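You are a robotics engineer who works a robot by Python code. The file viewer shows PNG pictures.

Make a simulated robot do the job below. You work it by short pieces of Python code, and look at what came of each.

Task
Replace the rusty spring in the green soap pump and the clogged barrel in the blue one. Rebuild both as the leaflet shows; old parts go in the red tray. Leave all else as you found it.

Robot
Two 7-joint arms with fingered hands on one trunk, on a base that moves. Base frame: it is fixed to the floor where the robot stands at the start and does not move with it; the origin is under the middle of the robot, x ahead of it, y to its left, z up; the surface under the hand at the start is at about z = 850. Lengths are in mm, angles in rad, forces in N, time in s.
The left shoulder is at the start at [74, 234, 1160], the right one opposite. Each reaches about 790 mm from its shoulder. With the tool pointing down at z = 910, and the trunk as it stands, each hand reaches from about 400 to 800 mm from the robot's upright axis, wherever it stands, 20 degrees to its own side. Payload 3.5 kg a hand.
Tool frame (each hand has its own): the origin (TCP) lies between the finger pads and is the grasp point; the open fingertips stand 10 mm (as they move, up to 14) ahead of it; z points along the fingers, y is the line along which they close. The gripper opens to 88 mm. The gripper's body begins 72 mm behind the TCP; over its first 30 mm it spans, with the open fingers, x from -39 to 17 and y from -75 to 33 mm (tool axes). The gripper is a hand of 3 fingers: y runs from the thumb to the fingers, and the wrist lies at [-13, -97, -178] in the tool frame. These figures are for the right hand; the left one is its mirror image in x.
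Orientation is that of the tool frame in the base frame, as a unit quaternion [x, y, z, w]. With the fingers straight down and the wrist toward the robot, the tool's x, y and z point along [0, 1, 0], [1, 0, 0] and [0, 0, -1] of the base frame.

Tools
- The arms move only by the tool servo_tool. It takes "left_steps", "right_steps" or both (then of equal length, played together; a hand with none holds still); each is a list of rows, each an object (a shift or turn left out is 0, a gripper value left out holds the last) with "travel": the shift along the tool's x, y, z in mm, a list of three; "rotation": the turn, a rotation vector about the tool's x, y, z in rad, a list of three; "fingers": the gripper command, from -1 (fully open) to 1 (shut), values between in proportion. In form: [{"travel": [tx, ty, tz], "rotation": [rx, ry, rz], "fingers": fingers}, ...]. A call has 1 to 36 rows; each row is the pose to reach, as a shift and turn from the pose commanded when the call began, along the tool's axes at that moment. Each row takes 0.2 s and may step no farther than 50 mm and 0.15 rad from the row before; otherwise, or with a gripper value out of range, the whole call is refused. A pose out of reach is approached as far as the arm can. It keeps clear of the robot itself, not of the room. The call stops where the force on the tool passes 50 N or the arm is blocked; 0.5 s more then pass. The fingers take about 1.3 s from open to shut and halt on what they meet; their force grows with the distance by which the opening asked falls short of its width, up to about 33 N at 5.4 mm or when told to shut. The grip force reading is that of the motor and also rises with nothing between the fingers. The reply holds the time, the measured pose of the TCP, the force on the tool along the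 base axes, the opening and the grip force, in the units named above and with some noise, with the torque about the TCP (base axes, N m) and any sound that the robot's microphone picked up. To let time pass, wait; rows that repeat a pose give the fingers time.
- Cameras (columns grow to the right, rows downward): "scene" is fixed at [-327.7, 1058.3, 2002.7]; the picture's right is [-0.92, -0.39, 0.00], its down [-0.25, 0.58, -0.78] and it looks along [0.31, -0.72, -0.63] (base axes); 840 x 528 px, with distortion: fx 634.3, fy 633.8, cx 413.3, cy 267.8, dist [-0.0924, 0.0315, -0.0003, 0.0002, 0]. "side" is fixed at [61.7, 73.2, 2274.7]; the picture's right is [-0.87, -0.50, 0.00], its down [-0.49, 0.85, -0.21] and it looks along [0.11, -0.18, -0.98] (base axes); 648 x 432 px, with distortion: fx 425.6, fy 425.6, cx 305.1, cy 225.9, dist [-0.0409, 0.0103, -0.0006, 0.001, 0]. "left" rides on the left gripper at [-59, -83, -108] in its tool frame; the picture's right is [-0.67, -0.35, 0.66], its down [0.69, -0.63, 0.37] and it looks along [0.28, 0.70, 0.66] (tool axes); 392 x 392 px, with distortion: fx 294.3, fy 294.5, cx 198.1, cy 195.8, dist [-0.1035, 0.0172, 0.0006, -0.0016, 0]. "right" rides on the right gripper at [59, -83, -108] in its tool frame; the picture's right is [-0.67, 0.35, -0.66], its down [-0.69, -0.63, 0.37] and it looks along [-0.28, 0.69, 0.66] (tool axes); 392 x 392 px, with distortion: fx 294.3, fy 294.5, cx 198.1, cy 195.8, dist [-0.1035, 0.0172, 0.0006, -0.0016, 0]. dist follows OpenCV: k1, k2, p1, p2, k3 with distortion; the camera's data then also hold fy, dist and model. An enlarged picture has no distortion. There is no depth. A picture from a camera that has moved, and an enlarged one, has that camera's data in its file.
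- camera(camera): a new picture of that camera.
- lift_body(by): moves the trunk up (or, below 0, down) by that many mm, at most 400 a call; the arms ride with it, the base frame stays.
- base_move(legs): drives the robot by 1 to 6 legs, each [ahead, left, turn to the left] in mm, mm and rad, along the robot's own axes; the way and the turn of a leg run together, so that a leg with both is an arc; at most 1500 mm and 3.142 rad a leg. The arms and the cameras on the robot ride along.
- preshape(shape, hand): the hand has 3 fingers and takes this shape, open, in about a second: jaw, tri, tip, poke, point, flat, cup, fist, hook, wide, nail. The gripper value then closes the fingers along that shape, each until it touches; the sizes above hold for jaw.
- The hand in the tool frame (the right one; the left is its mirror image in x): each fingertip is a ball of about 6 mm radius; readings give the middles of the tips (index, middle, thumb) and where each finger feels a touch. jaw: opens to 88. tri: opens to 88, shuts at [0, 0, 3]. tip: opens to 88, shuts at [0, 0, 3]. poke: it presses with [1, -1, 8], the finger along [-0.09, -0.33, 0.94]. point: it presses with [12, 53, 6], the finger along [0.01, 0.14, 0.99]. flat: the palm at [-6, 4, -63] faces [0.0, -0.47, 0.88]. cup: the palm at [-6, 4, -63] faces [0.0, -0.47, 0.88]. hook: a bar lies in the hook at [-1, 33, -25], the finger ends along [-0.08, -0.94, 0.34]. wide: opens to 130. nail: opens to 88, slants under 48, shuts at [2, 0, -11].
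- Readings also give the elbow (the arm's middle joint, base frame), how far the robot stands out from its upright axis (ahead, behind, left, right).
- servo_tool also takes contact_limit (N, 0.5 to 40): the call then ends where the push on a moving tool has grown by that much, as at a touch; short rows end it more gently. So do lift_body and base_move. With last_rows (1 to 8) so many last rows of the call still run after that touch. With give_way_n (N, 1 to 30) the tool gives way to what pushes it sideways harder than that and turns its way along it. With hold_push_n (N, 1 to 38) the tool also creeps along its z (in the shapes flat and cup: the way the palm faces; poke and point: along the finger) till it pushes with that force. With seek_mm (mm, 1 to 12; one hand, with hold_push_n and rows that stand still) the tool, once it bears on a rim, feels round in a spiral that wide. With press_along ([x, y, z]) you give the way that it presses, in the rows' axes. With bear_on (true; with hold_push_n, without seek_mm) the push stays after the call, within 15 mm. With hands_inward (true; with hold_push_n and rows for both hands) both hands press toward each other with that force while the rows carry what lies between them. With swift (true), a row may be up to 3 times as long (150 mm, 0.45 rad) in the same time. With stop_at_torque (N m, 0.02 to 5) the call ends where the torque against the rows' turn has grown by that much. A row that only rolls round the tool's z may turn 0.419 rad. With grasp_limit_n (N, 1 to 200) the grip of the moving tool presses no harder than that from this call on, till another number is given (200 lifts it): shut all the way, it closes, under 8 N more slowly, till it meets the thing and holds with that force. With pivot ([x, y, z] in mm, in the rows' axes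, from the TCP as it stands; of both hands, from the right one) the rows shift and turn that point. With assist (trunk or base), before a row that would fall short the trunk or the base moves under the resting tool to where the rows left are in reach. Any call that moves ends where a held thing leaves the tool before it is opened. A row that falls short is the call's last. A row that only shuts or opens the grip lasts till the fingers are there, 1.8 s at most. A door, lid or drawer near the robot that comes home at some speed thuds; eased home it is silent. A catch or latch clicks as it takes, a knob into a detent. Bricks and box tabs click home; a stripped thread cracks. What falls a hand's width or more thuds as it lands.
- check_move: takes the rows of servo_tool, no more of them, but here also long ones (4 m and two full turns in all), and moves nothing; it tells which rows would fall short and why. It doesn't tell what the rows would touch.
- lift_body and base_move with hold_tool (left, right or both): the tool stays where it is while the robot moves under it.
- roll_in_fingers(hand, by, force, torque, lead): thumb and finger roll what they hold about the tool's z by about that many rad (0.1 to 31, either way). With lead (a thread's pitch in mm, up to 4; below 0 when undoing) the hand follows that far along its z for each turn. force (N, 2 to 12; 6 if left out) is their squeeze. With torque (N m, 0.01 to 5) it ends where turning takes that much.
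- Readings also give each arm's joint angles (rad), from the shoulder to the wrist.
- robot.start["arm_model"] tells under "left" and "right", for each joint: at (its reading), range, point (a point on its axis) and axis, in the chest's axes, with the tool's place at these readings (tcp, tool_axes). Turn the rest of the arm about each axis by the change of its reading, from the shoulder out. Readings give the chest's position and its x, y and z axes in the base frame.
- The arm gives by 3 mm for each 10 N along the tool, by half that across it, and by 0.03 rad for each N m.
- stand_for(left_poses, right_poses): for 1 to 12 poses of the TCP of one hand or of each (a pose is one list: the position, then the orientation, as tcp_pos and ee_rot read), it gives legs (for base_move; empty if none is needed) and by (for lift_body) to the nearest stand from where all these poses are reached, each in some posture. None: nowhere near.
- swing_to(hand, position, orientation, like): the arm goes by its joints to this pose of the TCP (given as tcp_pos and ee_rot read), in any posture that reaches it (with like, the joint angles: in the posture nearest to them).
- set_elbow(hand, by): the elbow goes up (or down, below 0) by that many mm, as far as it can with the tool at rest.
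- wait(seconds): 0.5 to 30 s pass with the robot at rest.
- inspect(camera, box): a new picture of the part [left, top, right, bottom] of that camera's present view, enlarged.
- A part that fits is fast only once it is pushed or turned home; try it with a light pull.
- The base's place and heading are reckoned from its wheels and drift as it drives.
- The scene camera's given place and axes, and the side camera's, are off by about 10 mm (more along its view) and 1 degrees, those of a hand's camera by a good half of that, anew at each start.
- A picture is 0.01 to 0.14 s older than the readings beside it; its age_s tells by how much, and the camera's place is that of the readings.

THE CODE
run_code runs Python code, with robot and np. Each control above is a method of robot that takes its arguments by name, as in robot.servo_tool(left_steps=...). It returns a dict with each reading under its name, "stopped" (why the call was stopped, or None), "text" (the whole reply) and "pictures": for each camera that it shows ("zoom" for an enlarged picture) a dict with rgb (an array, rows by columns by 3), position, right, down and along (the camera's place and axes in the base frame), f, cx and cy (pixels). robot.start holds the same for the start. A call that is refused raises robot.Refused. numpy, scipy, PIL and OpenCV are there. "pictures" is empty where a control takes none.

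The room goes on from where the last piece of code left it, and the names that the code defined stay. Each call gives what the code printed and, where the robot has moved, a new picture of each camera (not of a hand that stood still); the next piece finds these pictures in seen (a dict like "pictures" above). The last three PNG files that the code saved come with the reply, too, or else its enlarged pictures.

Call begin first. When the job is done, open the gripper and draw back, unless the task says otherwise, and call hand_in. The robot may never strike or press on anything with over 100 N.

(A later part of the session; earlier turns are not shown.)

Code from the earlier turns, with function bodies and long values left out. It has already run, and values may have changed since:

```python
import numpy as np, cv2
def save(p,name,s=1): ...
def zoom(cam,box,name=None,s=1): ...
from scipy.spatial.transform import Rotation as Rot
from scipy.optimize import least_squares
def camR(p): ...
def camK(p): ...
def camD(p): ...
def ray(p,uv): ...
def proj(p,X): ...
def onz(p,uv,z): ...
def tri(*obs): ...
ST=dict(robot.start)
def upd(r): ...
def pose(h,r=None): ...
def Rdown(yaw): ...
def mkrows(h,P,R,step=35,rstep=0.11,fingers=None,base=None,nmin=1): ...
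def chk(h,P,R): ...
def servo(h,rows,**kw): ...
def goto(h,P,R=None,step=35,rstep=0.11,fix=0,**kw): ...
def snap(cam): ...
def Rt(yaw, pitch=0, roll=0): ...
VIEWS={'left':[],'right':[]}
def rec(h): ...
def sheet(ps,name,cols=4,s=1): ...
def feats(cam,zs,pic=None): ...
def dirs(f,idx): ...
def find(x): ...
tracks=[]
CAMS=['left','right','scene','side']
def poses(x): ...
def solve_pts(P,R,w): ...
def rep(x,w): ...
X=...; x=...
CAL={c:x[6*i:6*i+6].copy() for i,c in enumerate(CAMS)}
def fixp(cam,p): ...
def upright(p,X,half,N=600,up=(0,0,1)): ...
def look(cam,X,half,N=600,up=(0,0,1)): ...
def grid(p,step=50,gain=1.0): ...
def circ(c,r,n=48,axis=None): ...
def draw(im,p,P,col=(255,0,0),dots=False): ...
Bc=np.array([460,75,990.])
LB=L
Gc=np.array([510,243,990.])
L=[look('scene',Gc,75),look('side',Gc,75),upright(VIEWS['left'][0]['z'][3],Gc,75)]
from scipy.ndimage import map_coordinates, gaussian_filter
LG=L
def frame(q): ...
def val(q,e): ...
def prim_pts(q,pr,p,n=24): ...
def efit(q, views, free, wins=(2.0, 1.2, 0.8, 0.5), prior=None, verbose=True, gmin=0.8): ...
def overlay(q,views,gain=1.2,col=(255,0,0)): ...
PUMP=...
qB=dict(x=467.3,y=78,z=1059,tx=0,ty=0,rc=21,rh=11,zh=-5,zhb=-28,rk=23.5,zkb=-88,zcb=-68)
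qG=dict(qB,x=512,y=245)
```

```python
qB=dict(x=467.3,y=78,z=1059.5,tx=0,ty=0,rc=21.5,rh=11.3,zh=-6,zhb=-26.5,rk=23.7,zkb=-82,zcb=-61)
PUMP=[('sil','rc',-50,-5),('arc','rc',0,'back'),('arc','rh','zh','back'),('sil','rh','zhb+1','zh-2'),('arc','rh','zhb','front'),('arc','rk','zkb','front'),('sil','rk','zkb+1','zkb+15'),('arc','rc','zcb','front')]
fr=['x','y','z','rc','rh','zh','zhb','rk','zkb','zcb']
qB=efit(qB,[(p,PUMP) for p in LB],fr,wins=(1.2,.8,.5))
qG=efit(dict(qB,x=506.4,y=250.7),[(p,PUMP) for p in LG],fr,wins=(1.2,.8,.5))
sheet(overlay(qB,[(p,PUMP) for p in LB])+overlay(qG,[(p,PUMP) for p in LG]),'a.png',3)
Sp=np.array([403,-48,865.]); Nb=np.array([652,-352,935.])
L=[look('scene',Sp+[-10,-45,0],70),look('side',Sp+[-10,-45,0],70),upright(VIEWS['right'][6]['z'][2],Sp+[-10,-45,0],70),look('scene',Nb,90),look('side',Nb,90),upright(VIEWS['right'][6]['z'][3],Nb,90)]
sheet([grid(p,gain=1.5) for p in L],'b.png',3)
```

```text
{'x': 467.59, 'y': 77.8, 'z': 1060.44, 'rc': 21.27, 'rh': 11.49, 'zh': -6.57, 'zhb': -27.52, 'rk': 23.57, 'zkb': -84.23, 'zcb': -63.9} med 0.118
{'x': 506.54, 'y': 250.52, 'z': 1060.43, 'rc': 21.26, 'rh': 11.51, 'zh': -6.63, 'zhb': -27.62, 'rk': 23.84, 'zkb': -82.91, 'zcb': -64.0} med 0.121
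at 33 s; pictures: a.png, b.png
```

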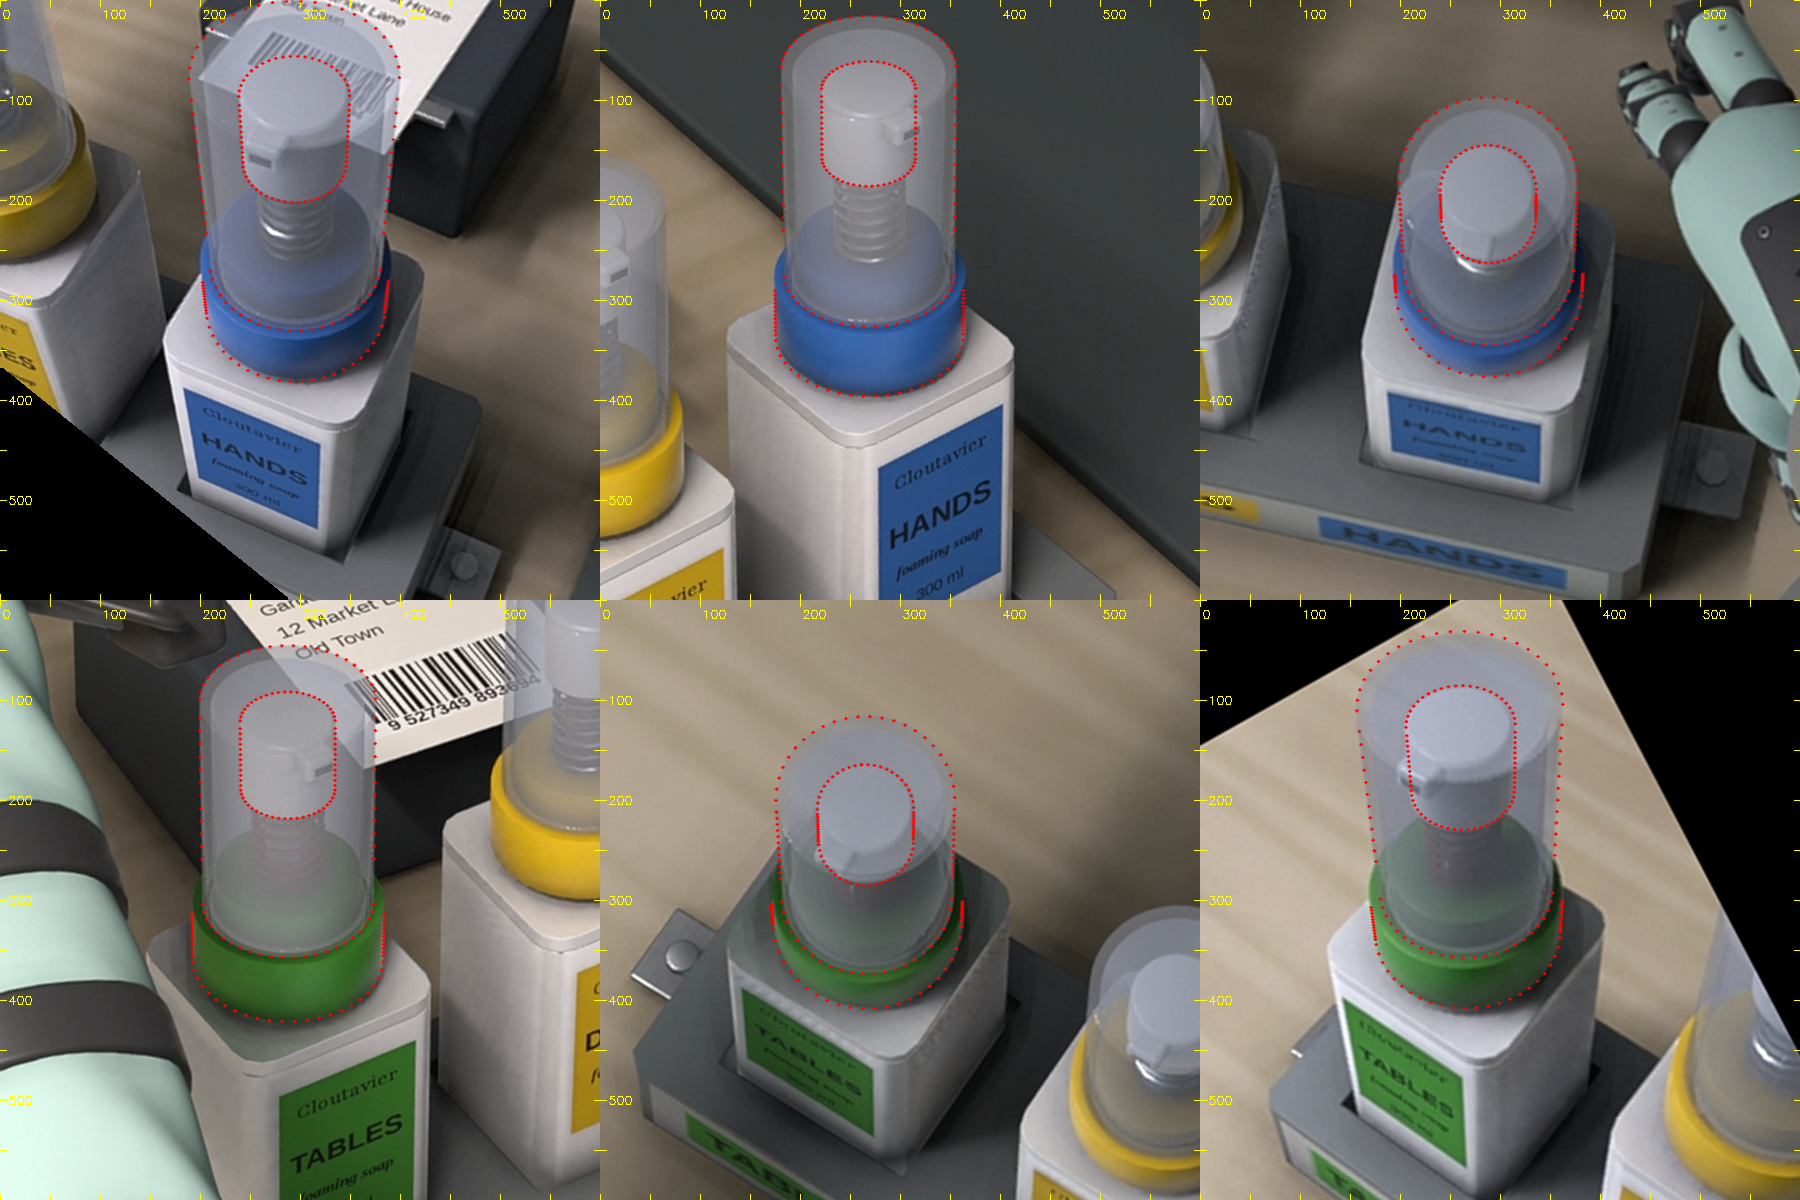

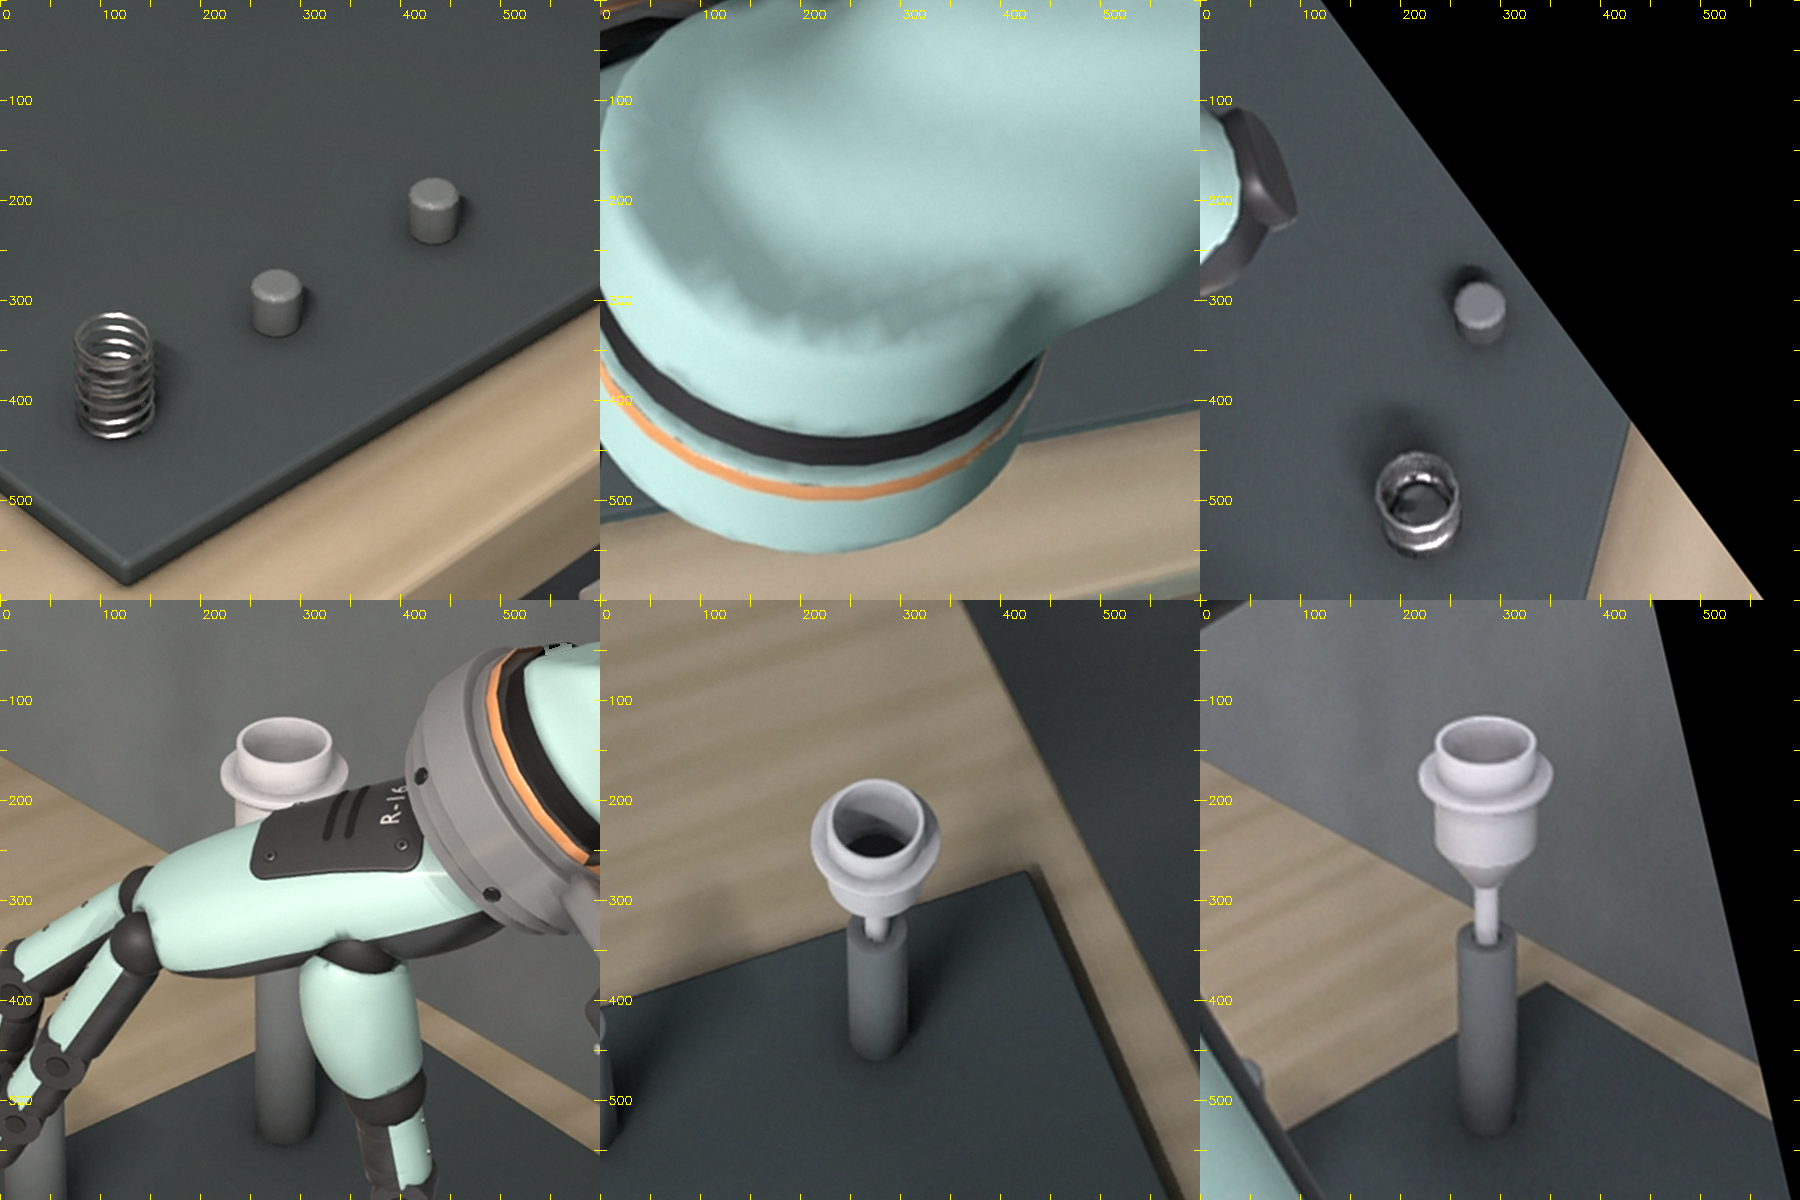

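```python
print('spring top',tri((L[0],(114,338)),(L[2],(217,491))))
print('peg2 top',tri((L[0],(276,285)),(L[2],(280,304))))
print('peg3 top',onz(L[0],(434,194),864))
print('barrel top',tri((L[3],(284,143)),(L[4],(277,219)),(L[5],(286,143))))
print('socket3 top',tri((L[4],(277,330)),(L[5],(286,335))))
print('mat corner',tri((L[4],(428,272)),(L[5],(346,383))))
G=np.array([506.5,250.5]);B=np.array([467.6,77.8]); U=np.r_[(G-B)/np.linalg.norm(G-B),0]; Nn=np.array([U[1],-U[0],0]); YAW=np.degrees(np.arctan2(Nn[1],Nn[0])); print(U,Nn,YAW)
def Rzy(z,y):
    z=np.array(z,float);z/=np.linalg.norm(z);y=np.array(y,float);y-=z*(y@z);y/=np.linalg.norm(y); return Rot.from_matrix(np.c_[np.cross(y,z),y,z])
# own kinematic model
AM=robot.start['arm_model']
def fk(h,q,chest=None):
    m=AM[h]; Rr=np.eye(3); t=np.zeros(3); pts=[]
    for i in range(7):
        a=np.array(m['axis'][i]); a/=np.linalg.norm(a); p=np.array(m['point'][i]); pts.append(Rr@p+t)
        Ri=Rot.from_rotvec(a*(q[i]-m['at'][i])).as_matrix()
        t=Rr@(p-Ri@p)+t; Rr=Rr@Ri
    cp,cA=chest or (np.array(ST['chest position']),np.array(ST['chest axes']).T)
    return cp+cA@(Rr@np.array(m['tcp'])+t), Rot.from_matrix(cA@Rr@np.array(m['tool_axes']).T), np.array([cp+cA@p for p in pts])
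for h in('left','right'):
    p,R,pts=fk(h,ST[h+'_joint angles']); print(h,p-pose(h)[0],(R*pose(h)[1].inv()).magnitude(),ST[h+'_joint angles'])
def ik(h,P,R,q0=None,chest=None,mar=0.06):
    rg=np.array(AM[h]['range']); q0=np.array(q0 if q0 is not None else ST[h+'_joint angles'],float); q0=np.clip(q0,rg[:,0]+mar+1e-3,rg[:,1]-mar-1e-3)
    def f(q):
        p,Rr,_=fk(h,q,chest); return np.r_[p-P,(Rr*R.inv()).as_rotvec()*300,(q-q0)*0.5]
    s=least_squares(f,q0,bounds=(rg[:,0]+mar,rg[:,1]-mar),max_nfev=60)
    return s.x,np.linalg.norm(s.fun[:6]),fk(h,s.x,chest)[2]
for h,yaws in(('right',[-30,0,20,40,60,80]),('left',[20,0,-20,-40,-60,-80])):
    for nm,P in (('G',np.r_[G,1040]),('B',np.r_[B,1040]),('Bup',np.r_[B,1150]),('spring',[400,-50,875]),('mat',[520,-100,875]),('barrel',[652,-345,985]),('sock1',[690,-160,960])):
        print(h,nm,[(y,round(ik(h,np.array(P,float),Rt(y),AM[h]['at'])[1])) for y in yaws])
```

```text
spring top (array([411.22, -41.95, 881.62]), array([0.15, 0.15]))
peg2 top (array([397.56, -90.04, 869.5 ]), array([0.04, 0.04]))
peg3 top [ 387.26 -144.03  864.  ]
barrel top (array([ 651.6 , -343.68,  993.44]), array([0.26, 0.01, 0.27]))
socket3 top (array([ 650.81, -342.59,  928.  ]), array([0.22, 0.22]))
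mat corner (array([ 671.46, -416.38,  855.12]), array([0.25, 0.25]))
[0.22 0.98 0.  ] [ 0.98 -0.22  0.  ] -12.69380337076762
left [-5.44 -0.04  3.05] 0.005361006665152042 [0.86, 1.316, -0.293, 1.653, 1.836, -1.035, 0.171]
right [-4.96 -0.28  2.61] 0.0034132523638965577 [2.21, 0.887, -1.438, 2.171, -2.304, 1.494, -2.012]
right G [(-30, 31), (0, 0), (20, 0), (40, 0), (60, 25), (80, 83)]
right B [(-30, 0), (0, 0), (20, 0), (40, 0), (60, 0), (80, 56)]
right Bup [(-30, 0), (0, 0), (20, 0), (40, 0), (60, 22), (80, 88)]
right spring [(-30, 0), (0, 0), (20, 8), (40, 0), (60, 0), (80, 0)]
right mat [(-30, 0), (0, 0), (20, 0), (40, 0), (60, 14), (80, 0)]
right barrel [(-30, 0), (0, 0), (20, 45), (40, 103), (60, 0), (80, 17)]
right sock1 [(-30, 0), (0, 0), (20, 4), (40, 62), (60, 118), (80, 19)]
left G [(20, 0), (0, 0), (-20, 0), (-40, 0), (-60, 0), (-80, 0)]
left B [(20, 0), (0, 0), (-20, 0), (-40, 0), (-60, 0), (-80, 0)]
left Bup [(20, 0), (0, 0), (-20, 0), (-40, 0), (-60, 0), (-80, 0)]
left spring [(20, 0), (0, 0), (-20, 0), (-40, 0), (-60, 0), (-80, 0)]
left mat [(20, 0), (0, 0), (-20, 0), (-40, 0), (-60, 0), (-80, 0)]
left barrel [(20, 153), (0, 132), (-20, 118), (-40, 114), (-60, 121), (-80, 136)]
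left sock1 [(20, 65), (0, 47), (-20, 39), (-40, 42), (-60, 55), (-80, 76)]
at 33 s; pictures: none, as the robot has not moved
```

```python
def Rhold(h,tilt=0,yaw=0):
    s=-1 if h=='left' else 1
    z=s*U*np.cos(np.radians(tilt))+np.array([0,0,-np.sin(np.radians(tilt))])
    return Rot.from_euler('z',yaw,degrees=True)*Rzy(z,Nn)
for h,C,s in(('left',G,1),('right',B,-1)):
    for tilt in (0,15,30):
        for d in (100,5):
            P=np.r_[C,945]+s*U*d
            q,e,pts=ik(h,P,Rhold(h,tilt)); print(h,tilt,d,round(e),q,'elbow',pts[3],'wrist',pts[5])
print(chk('left',np.r_[G,945]+U*100,Rhold('left',10)))
print(chk('right',np.r_[B,945]-U*100,Rhold('right',10)))
```

```text
left 0 100 0 [ 0.58  0.78  0.07  0.92  2.8  -1.77  0.52] elbow [208.36 435.78 963.83] wrist [473.14 542.86 932.29]
left 0 5 0 [ 0.41  0.8  -0.12  1.37  2.73 -1.29  0.39] elbow [165.25 444.68 944.95] wrist [452.27 450.18 932.27]
left 15 100 0 [ 0.56  0.92 -0.07  1.07  2.71 -1.59  0.39] elbow [195.67 463.86 988.62] wrist [472.54 540.16 978.75]
left 15 5 0 [ 0.43  0.96 -0.2   1.48  2.58 -1.16  0.36] elbow [165.45 472.99 979.38] wrist [451.66 447.48 978.74]
left 30 100 0 [ 0.54  1.05 -0.15  1.24  2.55 -1.43  0.34] elbow [ 184.94  485.33 1014.58] wrist [ 469.31  525.82 1022.91]
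left 30 5 0 [ 0.48  1.1  -0.3   1.61  2.39 -1.04  0.4 ] elbow [ 167.77  494.52 1017.36] wrist [ 448.43  433.14 1022.92]
right 0 100 0 [ 0.16  0.36 -0.45  2.12 -2.77  0.43 -1.8 ] elbow [  86.74 -332.67  855.36] wrist [ 312.06 -171.9   932.34]
right 0 5 0 [ 0.19 -0.07 -0.43  1.93 -2.8   0.55 -2.19] elbow [  90.11 -204.09  842.97] wrist [332.93 -79.22 932.33]
right 15 100 11 [ 0.1   0.02 -0.21  2.19 -2.8   1.03 -2.51] elbow [  68.23 -237.03  839.23] wrist [ 316.42 -176.52  970.69]
right 15 5 36 [ 0.13 -0.33 -0.22  1.94 -2.8   0.92 -2.81] elbow [  72.25 -135.02  858.04] wrist [342.95 -91.98 944.12]
right 30 100 48 [ 0.4   0.57 -0.42  2.2  -2.8   1.04 -2.03] elbow [ 163.84 -382.88  897.18] wrist [ 347.34 -195.72 1014.83]
right 30 5 77 [ 0.88  0.63 -0.82  1.96 -2.8   0.95 -1.61] elbow [ 282.48 -361.7   973.32] wrist [ 404.02 -109.28 1037.01]
every row is in reach
left fingertips at the last pose, as now bent (base frame): [[574.0, 335.0, 951.0], [575.0, 336.0, 937.0], [478.0, 359.0, 946.0]]
right hand would fall short: row 3, 4, 5 (row 3: joint 5 at its end (1 is at the shoulder); short by 33.0 mm and 0.244 rad; another posture of the arm reaches the last pose; with assist the robot looks for a place from which the rows are in reach)
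right fingertips at the last pose, as now bent (base frame): [[494.0, -26.0, 949.0], [494.0, -28.0, 935.0], [397.0, -6.0, 944.0]]
at 33 s; pictures: scene, side
```

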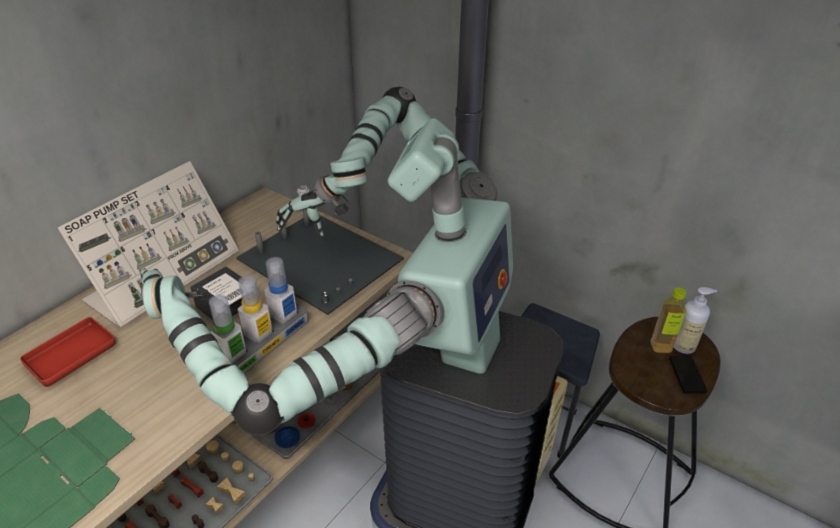

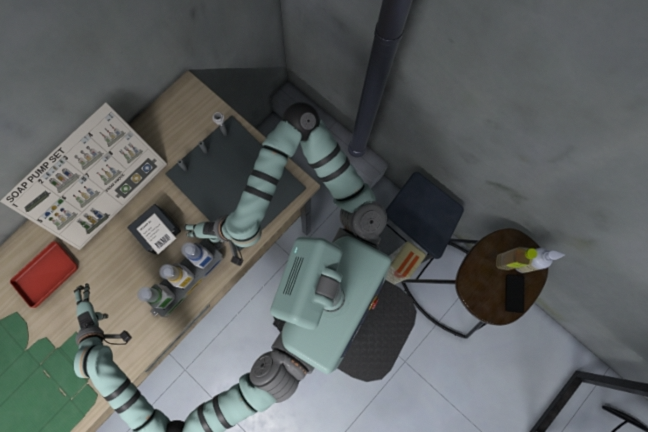

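```python
RhL=Rhold('left',10)
print(chk('left',np.r_[G,1050]+U*120,RhL))
goto('left',np.r_[G,1050]+U*120,RhL)
print(ST['left_joint angles'],ST['left_elbow'])
r=goto('left',np.r_[G,945]+U*100,RhL,step=25,contact_limit=8)
print(r['text'])
L=[look('left',np.r_[G,990],80),look('scene',np.r_[G,945]+U*100,150),look('side',np.r_[G,945]+U*100,150)]
sheet([grid(p,gain=1.2) for p in L],'a.png',3)
```

```text
every row is in reach
left fingertips at the last pose, as now bent (base frame): [[578.0, 354.0, 1056.0], [579.0, 356.0, 1042.0], [482.0, 378.0, 1051.0]]
goto err left [-1.87  1.43  0.9 ] [ 0.05  0.09 -0.21]
[0.613, 0.986, 0.099, 1.147, 2.745, -1.705, 0.705] [204.4, 475.8, 1015.2]
goto err left [-0.87 -2.16  0.  ] [ 0.15 -0.04 -0.22]
time: 41.8
left_tcp_pos: [527.6, 345.9, 945.0]
left_ee_rot: [0.6, 0.478, -0.502, 0.4]
left_ft_force: [-0.6, 0.3, 0.3]
left_ft_torque: [0.01, 0.01, 0.03]
left_grip_width: 87.7
left_gripper_force: 0.0
left_shape: jaw
left_fingertips: [[-4.5, 48.8, 2.6], [8.9, 50.2, 2.9], [-0.1, -49.3, 1.7]]
left_joint angles: [0.548, 0.756, 0.199, 1.065, 2.573, -1.778, 0.569]
left_elbow: [201.7, 432.9, 960.6]
right_tcp_pos: [421.8, 20.1, 1129.6]
right_ee_rot: [0.571, 0.817, 0.07, 0.053]
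right_ft_force: [0.1, 0.0, -0.1]
right_ft_torque: [0.03, 0.01, 0.0]
right_grip_width: 87.9
right_gripper_force: 0.1
right_shape: jaw
right_fingertips: [[4.8, 49.4, 2.3], [-9.5, 50.0, 2.9], [-0.2, -49.0, 1.3]]
right_joint angles: [2.208, 0.885, -1.44, 2.171, -2.307, 1.492, -2.011]
right_elbow: [308.5, -319.9, 1338.5]
left joints allow a turn about the tool's z of: [0.698, -1.745]
trunk travel left (down, up): [-225.0, 230.0]
robot x, y, heading: [1.7, -1.7, -0.005]
stands out: [597.0, 230.0, 591.0, 377.0]
chest position: [15.4, 0.9, 1147.9]
chest axes: [[0.9897, -0.0002, -0.1433], [0.0, 1.0, -0.0013], [0.1433, 0.0013, 0.9897]]
at 42 s; pictures: scene, left, side, a.png
```

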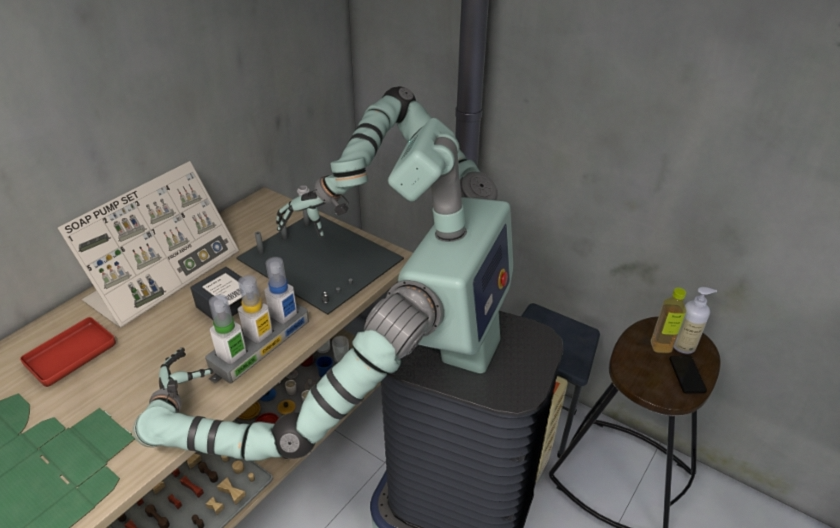

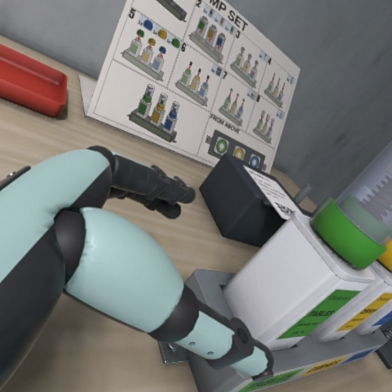

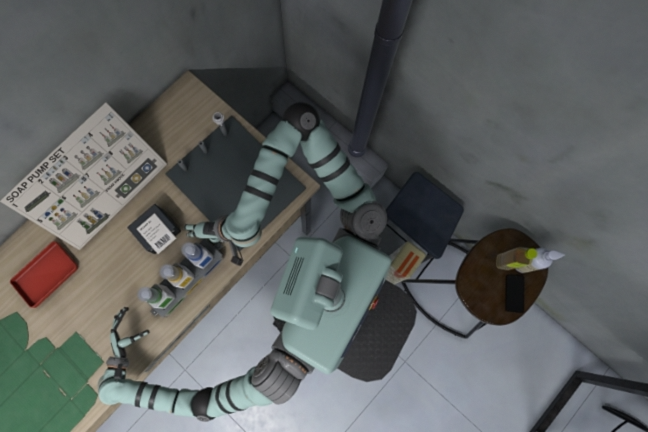

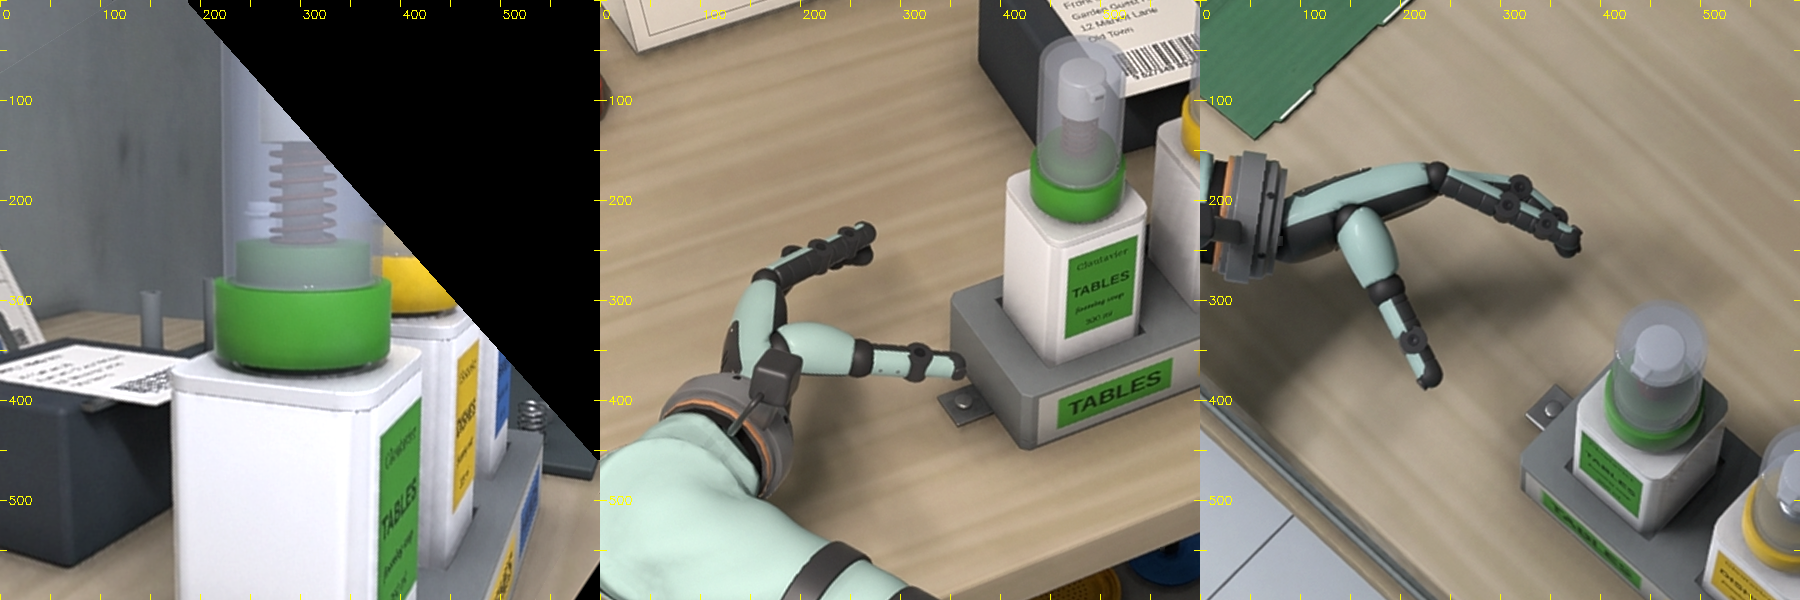

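```python
def grip(h,f,n=1,**kw):
    return servo(h,[{'fingers':float(f)}]*n,**kw)
for shp in ('jaw','tri','tip'):
    if shp!='jaw': upd(robot.preshape(shape=shp,hand='right'))
    for f in (-0.5,0.0,0.35,0.5,0.65,0.8):
        r=grip('right',f); print(shp,f,r['right_grip_width'],r['right_gripper_force'],r['right_fingertips'])
upd(robot.preshape(shape='jaw',hand='right'))
print(ST['right_grip_width'])
```

```text
jaw -0.5 68.0 0.1 [[5.5, 38.5, 4.1], [-9.5, 39.1, 3.3], [0.5, -38.0, 3.8]]
jaw 0.0 43.8 0.0 [[5.0, 27.7, 2.9], [-8.7, 27.8, 2.6], [-0.2, -28.7, 2.0]]
jaw 0.35 25.8 0.0 [[5.1, 18.3, 3.4], [-9.2, 19.9, 3.2], [0.0, -17.2, 1.5]]
jaw 0.5 22.2 0.2 [[4.3, 16.0, 2.8], [-8.7, 18.4, 3.5], [-0.1, -16.0, 1.3]]
jaw 0.65 13.3 0.1 [[4.0, 11.8, 3.3], [-8.9, 14.4, 2.7], [-0.5, -13.4, 3.0]]
jaw 0.8 7.1 0.0 [[4.8, 10.3, 2.7], [-9.2, 9.6, 2.7], [-0.9, -8.4, 2.1]]
tri -0.5 66.2 0.0 [[7.0, 38.4, 3.9], [-7.4, 37.7, 2.4], [0.7, -37.7, 3.4]]
tri 0.0 43.4 0.1 [[7.0, 27.2, 2.7], [-7.0, 27.5, 3.5], [0.3, -27.9, 2.1]]
tri 0.35 25.6 0.1 [[7.0, 19.5, 3.6], [-6.5, 20.4, 3.1], [0.2, -20.0, 2.8]]
tri 0.5 22.5 0.0 [[7.7, 15.9, 2.6], [-7.1, 16.3, 2.8], [-0.2, -16.4, 1.8]]
tri 0.65 11.4 0.0 [[7.1, 13.1, 4.4], [-7.0, 12.2, 3.1], [0.7, -11.8, 2.9]]
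tri 0.8 8.3 0.0 [[7.3, 11.5, 3.0], [-6.8, 10.2, 2.3], [-0.3, -10.1, 2.2]]
tip -0.5 62.7 0.0 [[-0.1, 37.7, 2.2], [-6.4, -3.0, -39.3], [0.1, -39.9, 1.8]]
tip 0.0 43.2 0.1 [[0.1, 27.2, 3.3], [-8.1, -3.2, -40.1], [-0.2, -29.1, 1.3]]
tip 0.35 29.6 0.0 [[-0.4, 20.0, 2.7], [-8.1, -3.2, -40.1], [0.4, -20.6, 2.4]]
tip 0.5 19.6 0.0 [[-0.4, 16.5, 3.1], [-6.9, -2.7, -39.5], [0.0, -16.6, 1.5]]
tip 0.65 12.6 0.1 [[0.5, 12.7, 2.8], [-7.9, -3.2, -40.0], [-0.1, -12.3, 2.8]]
tip 0.8 11.0 0.1 [[2.9, 7.8, 3.2], [-7.9, -3.2, -40.0], [0.3, -6.7, 0.8]]
78.6
at 65 s; pictures: scene, right, side
```

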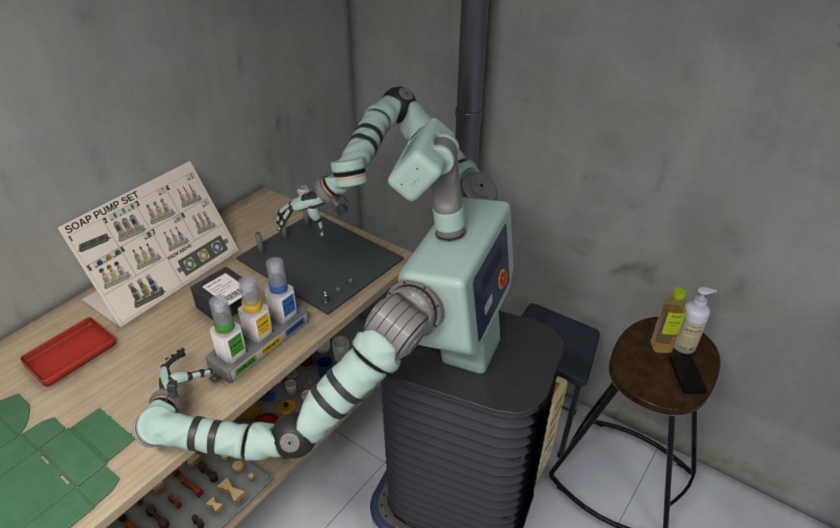

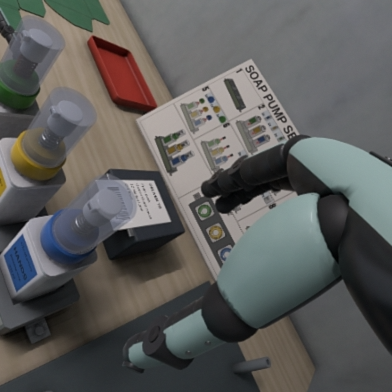

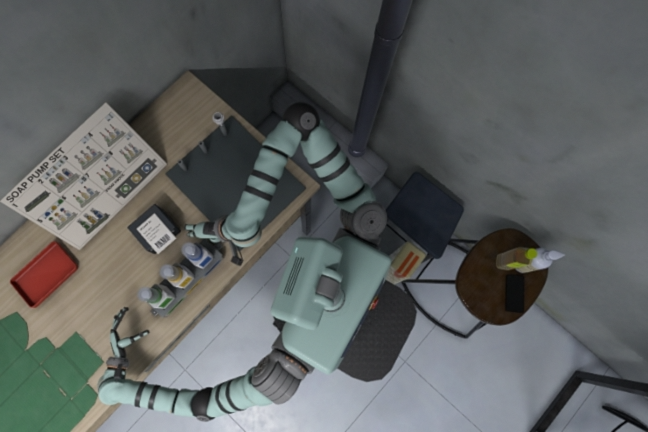

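```python
upd(robot.preshape(shape='tri',hand='right'))
def st(h):
    print(h,'p',np.array(ST[h+'_tcp_pos']),'F',ST[h+'_ft_force'],'T',ST[h+'_ft_torque'],'w',ST[h+'_grip_width'],'gf',ST[h+'_gripper_force'],'tips',ST[h+'_fingertips'])
def extra(r):
    for l in r['text'].split('\n'):
        k=l.split(':')[0]
        if not any(k.endswith(s) for s in('time','tcp_pos','ee_rot','ft_force','ft_torque','grip_width','gripper_force','_shape','fingertips','joint angles','elbow','(down, up)','heading','stands out','chest position','chest axes')): print('   >',l)
goto('left',np.r_[G,945]+U*50,RhL,step=20,contact_limit=6)
r=goto('left',np.r_[G,945]+U*5,RhL,step=10,contact_limit=6,fix=2); st('left')
r=grip('left',-0.55); st('left')
r=grip('left',1,grasp_limit_n=8); st('left'); extra(r)
r=upd(robot.wait(seconds=0.5)); st('left'); extra(r)
L=[look('left',np.r_[G,960],80),look('scene',np.r_[G,985],90),look('side',np.r_[G,985],90)]
sheet([grid(p,gain=1.2) for p in L],'a.png',3)
qG1=efit(qG,[(p,PUMP) for p in L[1:]],['x','y','z','tx','ty'],wins=(2,1.2,.8,.5))
```

```text
left p [506.2 254.9 945.4] F [-0.3, 0.5, -0.1] T [-0.03, 0.01, -0.03] w 87.7 gf 0.0 tips [[-4.5, 48.8, 2.6], [8.9, 50.2, 2.9], [-0.1, -49.3, 1.7]]
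left p [506.2 254.9 945.5] F [-0.3, -0.8, 0.2] T [-0.04, 0.0, 0.04] w 69.8 gf 0.1 tips [[-4.3, 40.2, 4.3], [9.3, 40.2, 3.3], [-0.3, -39.6, 2.5]]
left p [506.4 254.6 945.6] F [1.2, -1.1, 0.8] T [-0.01, 0.0, 0.0] w 51.6 gf 7.9 tips [[-4.7, 31.9, 3.7], [8.9, 33.4, 2.4], [0.1, -31.9, 3.4]]
   > left_mean force: [0.38, -0.29, 0.3]
   > left_touch: [[-5.5, 28.6, 3.3], [9.1, 27.4, 2.7], [0.6, -28.2, 3.1]]
   > right_mean force: [-0.07, 0.08, -0.03]
   > left joints allow a turn about the tool's z of: [0.873, -1.92]
left p [506.4 254.6 945.6] F [2.2, -1.4, 0.9] T [0.0, -0.01, -0.04] w 51.1 gf 8.2 tips [[-4.7, 31.9, 3.7], [8.9, 33.4, 2.4], [0.1, -31.9, 3.4]]
   > left_mean force: [0.92, -0.51, 0.67]
   > left_touch: [[-6.0, 27.7, 3.2], [8.9, 27.7, 1.9], [0.0, -28.3, 3.3]]
   > right_mean force: [0.09, 0.22, -0.12]
{'x': 503.56, 'y': 251.64, 'z': 1060.66, 'tx': -14.7, 'ty': 8.28} med 0.066
at 85 s; pictures: scene, left, side, a.png
```

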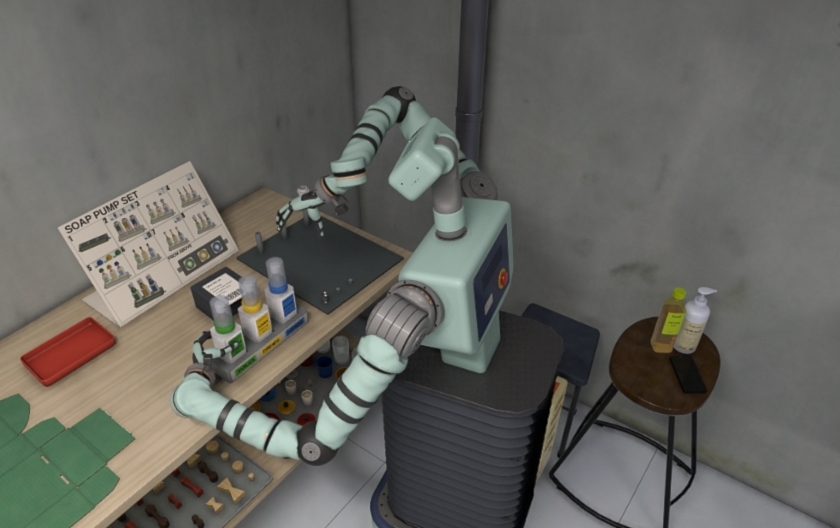

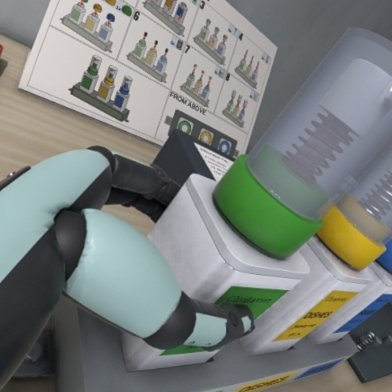

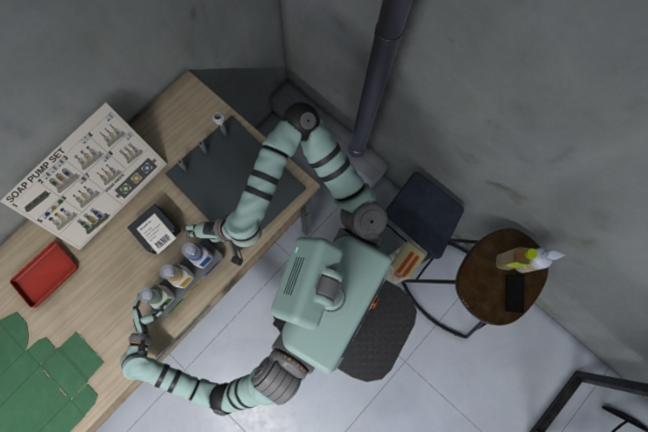

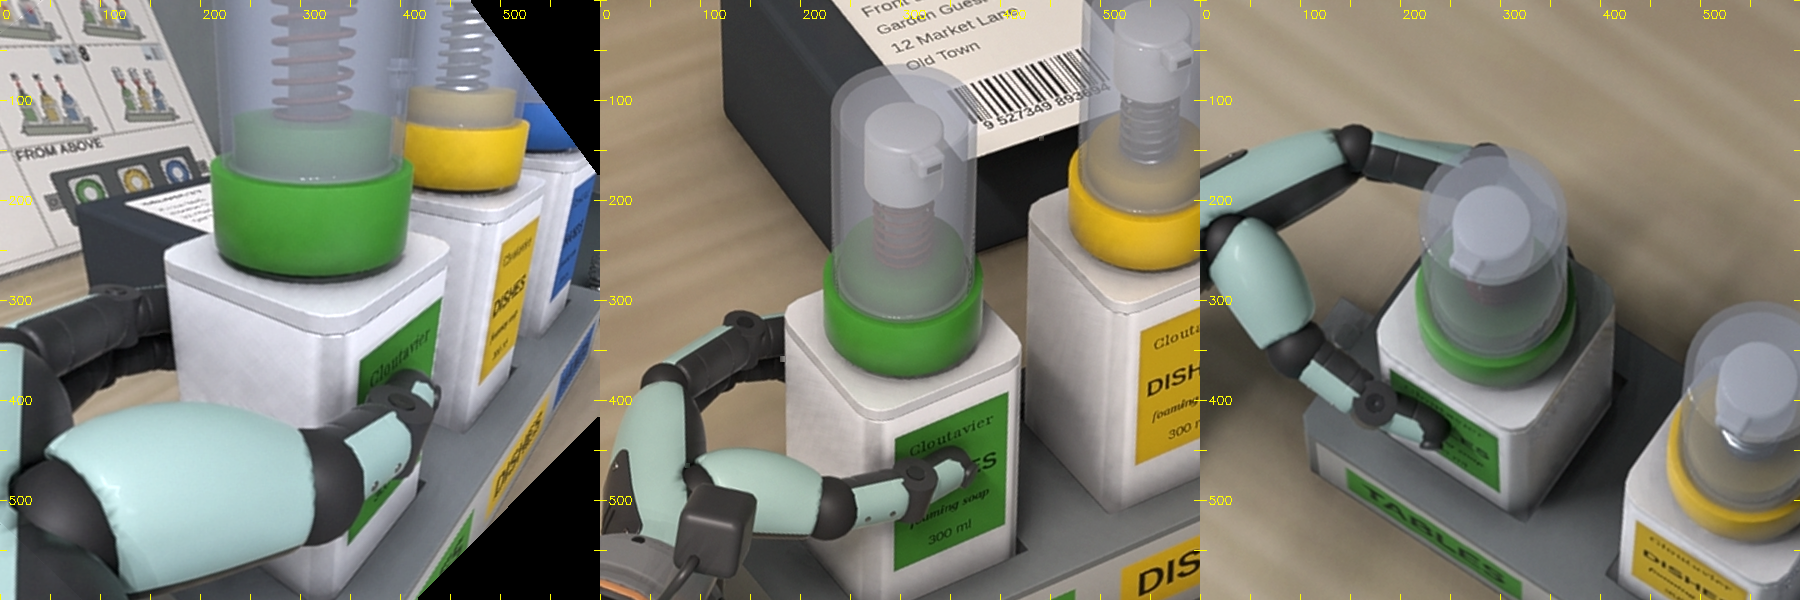

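```python
def nudge(h,d,rot=None,n=1,hold=0,**kw):
    R=pose(h)[1]; t=R.inv().apply(np.array(d,float)); rv=np.zeros(3) if rot is None else R.inv().apply(np.array(rot,float))
    rows=[{'travel':(t*(i+1)/n).tolist(),'rotation':(rv*(i+1)/n).tolist()} for i in range(n)]
    rows+= [dict(rows[-1])]*hold
    return servo(h,rows,**kw)
def mf(h,s=0.6):
    r=upd(robot.wait(seconds=s)); return np.array(r[h+'_mean force'])
r=grip('left',1,grasp_limit_n=25); st('left')
def pumpfit(q,cams=('scene','side'),prs=PUMP,free=('x','y','z','tx','ty'),half=60,dz=-45,wins=(2.5,1.5,.8,.5),name=None,prior=None):
    c=frame(q)[0]+[0,0,dz]
    Ls=[look(cm,c,half) for cm in cams]
    vs=[(p,prs[p['cam']] if isinstance(prs,dict) else prs) for p in Ls]
    q=efit(q,vs,list(free),wins=wins,prior=prior)
    if name: sheet(overlay(q,vs),name,len(cams))
    return q
qG1=pumpfit(qG1); print(mf('left'))
nudge('left',[1.3,-0.3,0]); st('left'); print(mf('left'))
qG1=pumpfit(dict(qG1,x=505,y=251,tx=-5,ty=4),name='a.png')
```

```text
left p [506.3 254.8 945.3] F [0.6, -0.6, 0.0] T [0.02, -0.01, 0.04] w 47.7 gf 25.3 tips [[-5.7, 31.5, 4.7], [8.5, 31.9, 2.4], [0.1, -31.0, 2.3]]
{'x': 503.09, 'y': 251.59, 'z': 1060.73, 'tx': -17.68, 'ty': 7.01} med 0.062
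[ 1.24 -0.65  0.32]
left p [508.2 254.4 944.7] F [-0.2, 0.3, -0.1] T [0.0, 0.0, -0.02] w 44.7 gf 25.6 tips [[-5.9, 31.0, 2.4], [8.5, 31.9, 2.4], [-0.7, -30.7, 2.3]]
[ 0.61 -0.23 -0.33]
{'x': 504.55, 'y': 251.73, 'z': 1060.54, 'tx': -9.34, 'ty': 4.93} med 0.063
at 97 s; pictures: scene, left, side, a.png
```

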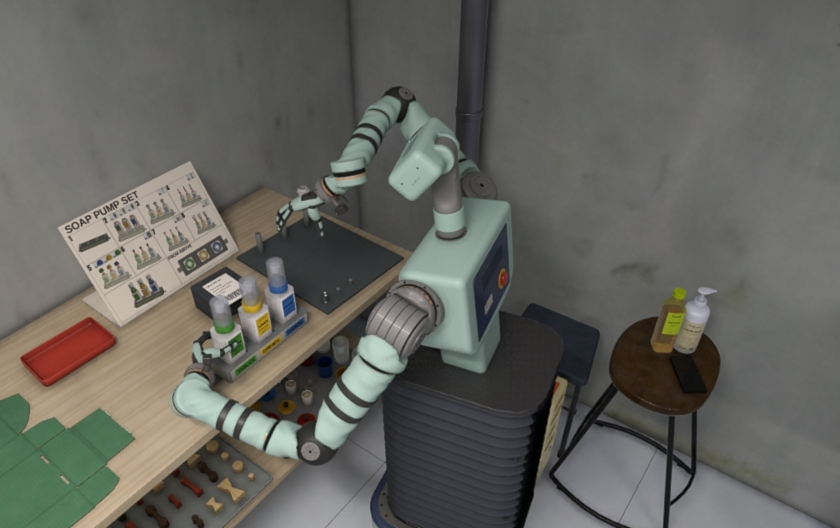

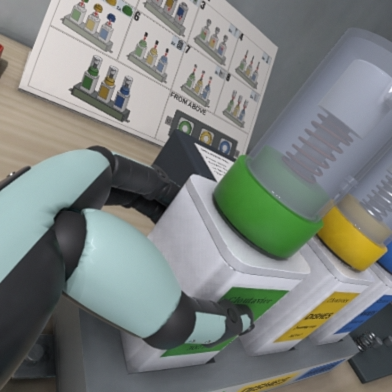

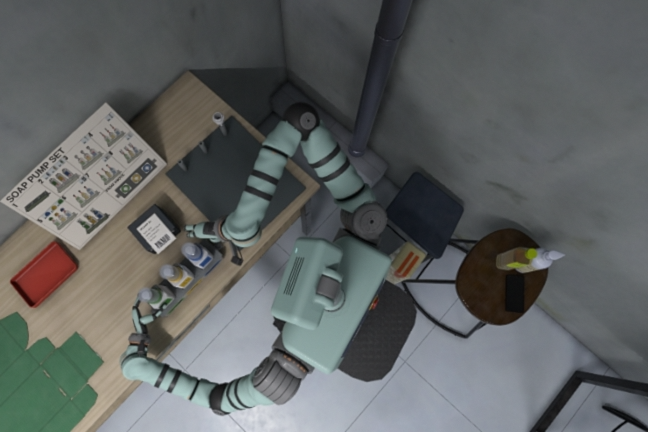

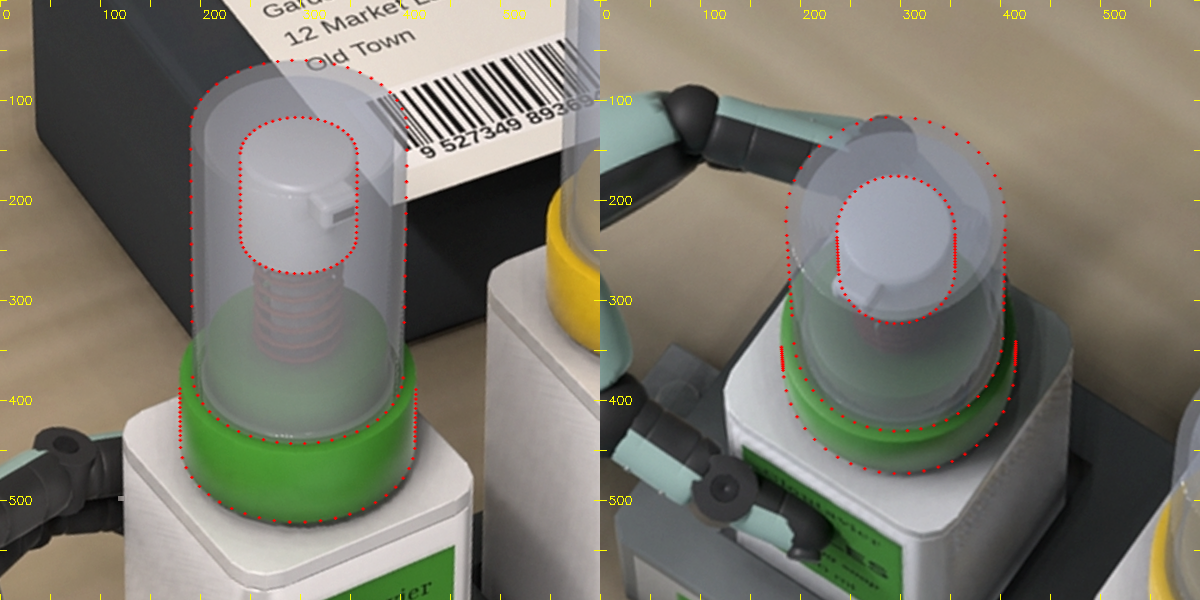

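```python
nudge('left',[0.9,-0.5,0]); st('left'); print(mf('left'))
qG1=pumpfit(qG1)
def wid(w): return float(np.clip(1-2*w/88.,-1,1))
Rr=Rt(38)
for P in (np.r_[G,1140],np.r_[G,1035]): print(chk('right',P,Rr))
r=goto('right',np.r_[G,1140],Rr); st('right'); print(ST['right_joint angles'],ST['right_elbow']); extra(r)
```

```text
left p [509.4 254.3 944.7] F [0.1, 1.4, 1.0] T [0.0, 0.04, -0.02] w 44.2 gf 25.5 tips [[-5.9, 31.0, 2.4], [10.3, 31.8, 2.7], [-0.7, -30.7, 2.3]]
[-0.13  0.02  0.  ]
{'x': 505.64, 'y': 250.48, 'z': 1060.51, 'tx': -9.61, 'ty': 4.79} med 0.055
right hand would fall short: row 3 (row 3: the arm would meet the robot's body; short by 17.0 mm and 0.017 rad; the last pose is in reach with the trunk moved by 50.0 mm; with assist the robot looks for a place from which the rows are in reach)
right fingertips at the last pose, as now bent (base frame): [[540.0, 287.0, 1138.0], [549.0, 277.0, 1137.0], [465.0, 222.0, 1139.0]]
every row is in reach
right fingertips at the last pose, as now bent (base frame): [[540.0, 288.0, 1033.0], [549.0, 277.0, 1032.0], [465.0, 222.0, 1034.0]]
goto err right [ -4.6 -14.4  -0.2] [ 0.37 -0.82 -1.33]
right p [ 501.9  236.1 1139.8] F [-0.4, -0.7, -0.3] T [0.04, 0.0, 0.0] w 79.4 gf 0.0 tips [[7.1, 49.0, 2.7], [-7.0, 49.8, 3.1], [1.3, -49.7, 1.2]]
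[2.217, 0.127, -1.388, 0.941, -1.906, 1.323, -2.78] [320.1, -104.6, 1286.9]
   > left_touch: [[-4.6, 28.2, 2.9], [9.3, 28.1, 3.5], [-0.2, -27.7, 1.6]]
   > right hand out of reach, approached as far as the arm can: row 8 (row 8: the arm would meet the robot's body; short by 17.0 mm and 0.017 rad)
   > right joints allow a turn about the tool's z of: [0.0, -0.175]
at 109 s; pictures: scene, right, side, 262_zoom.png, 264_zoom.png
```

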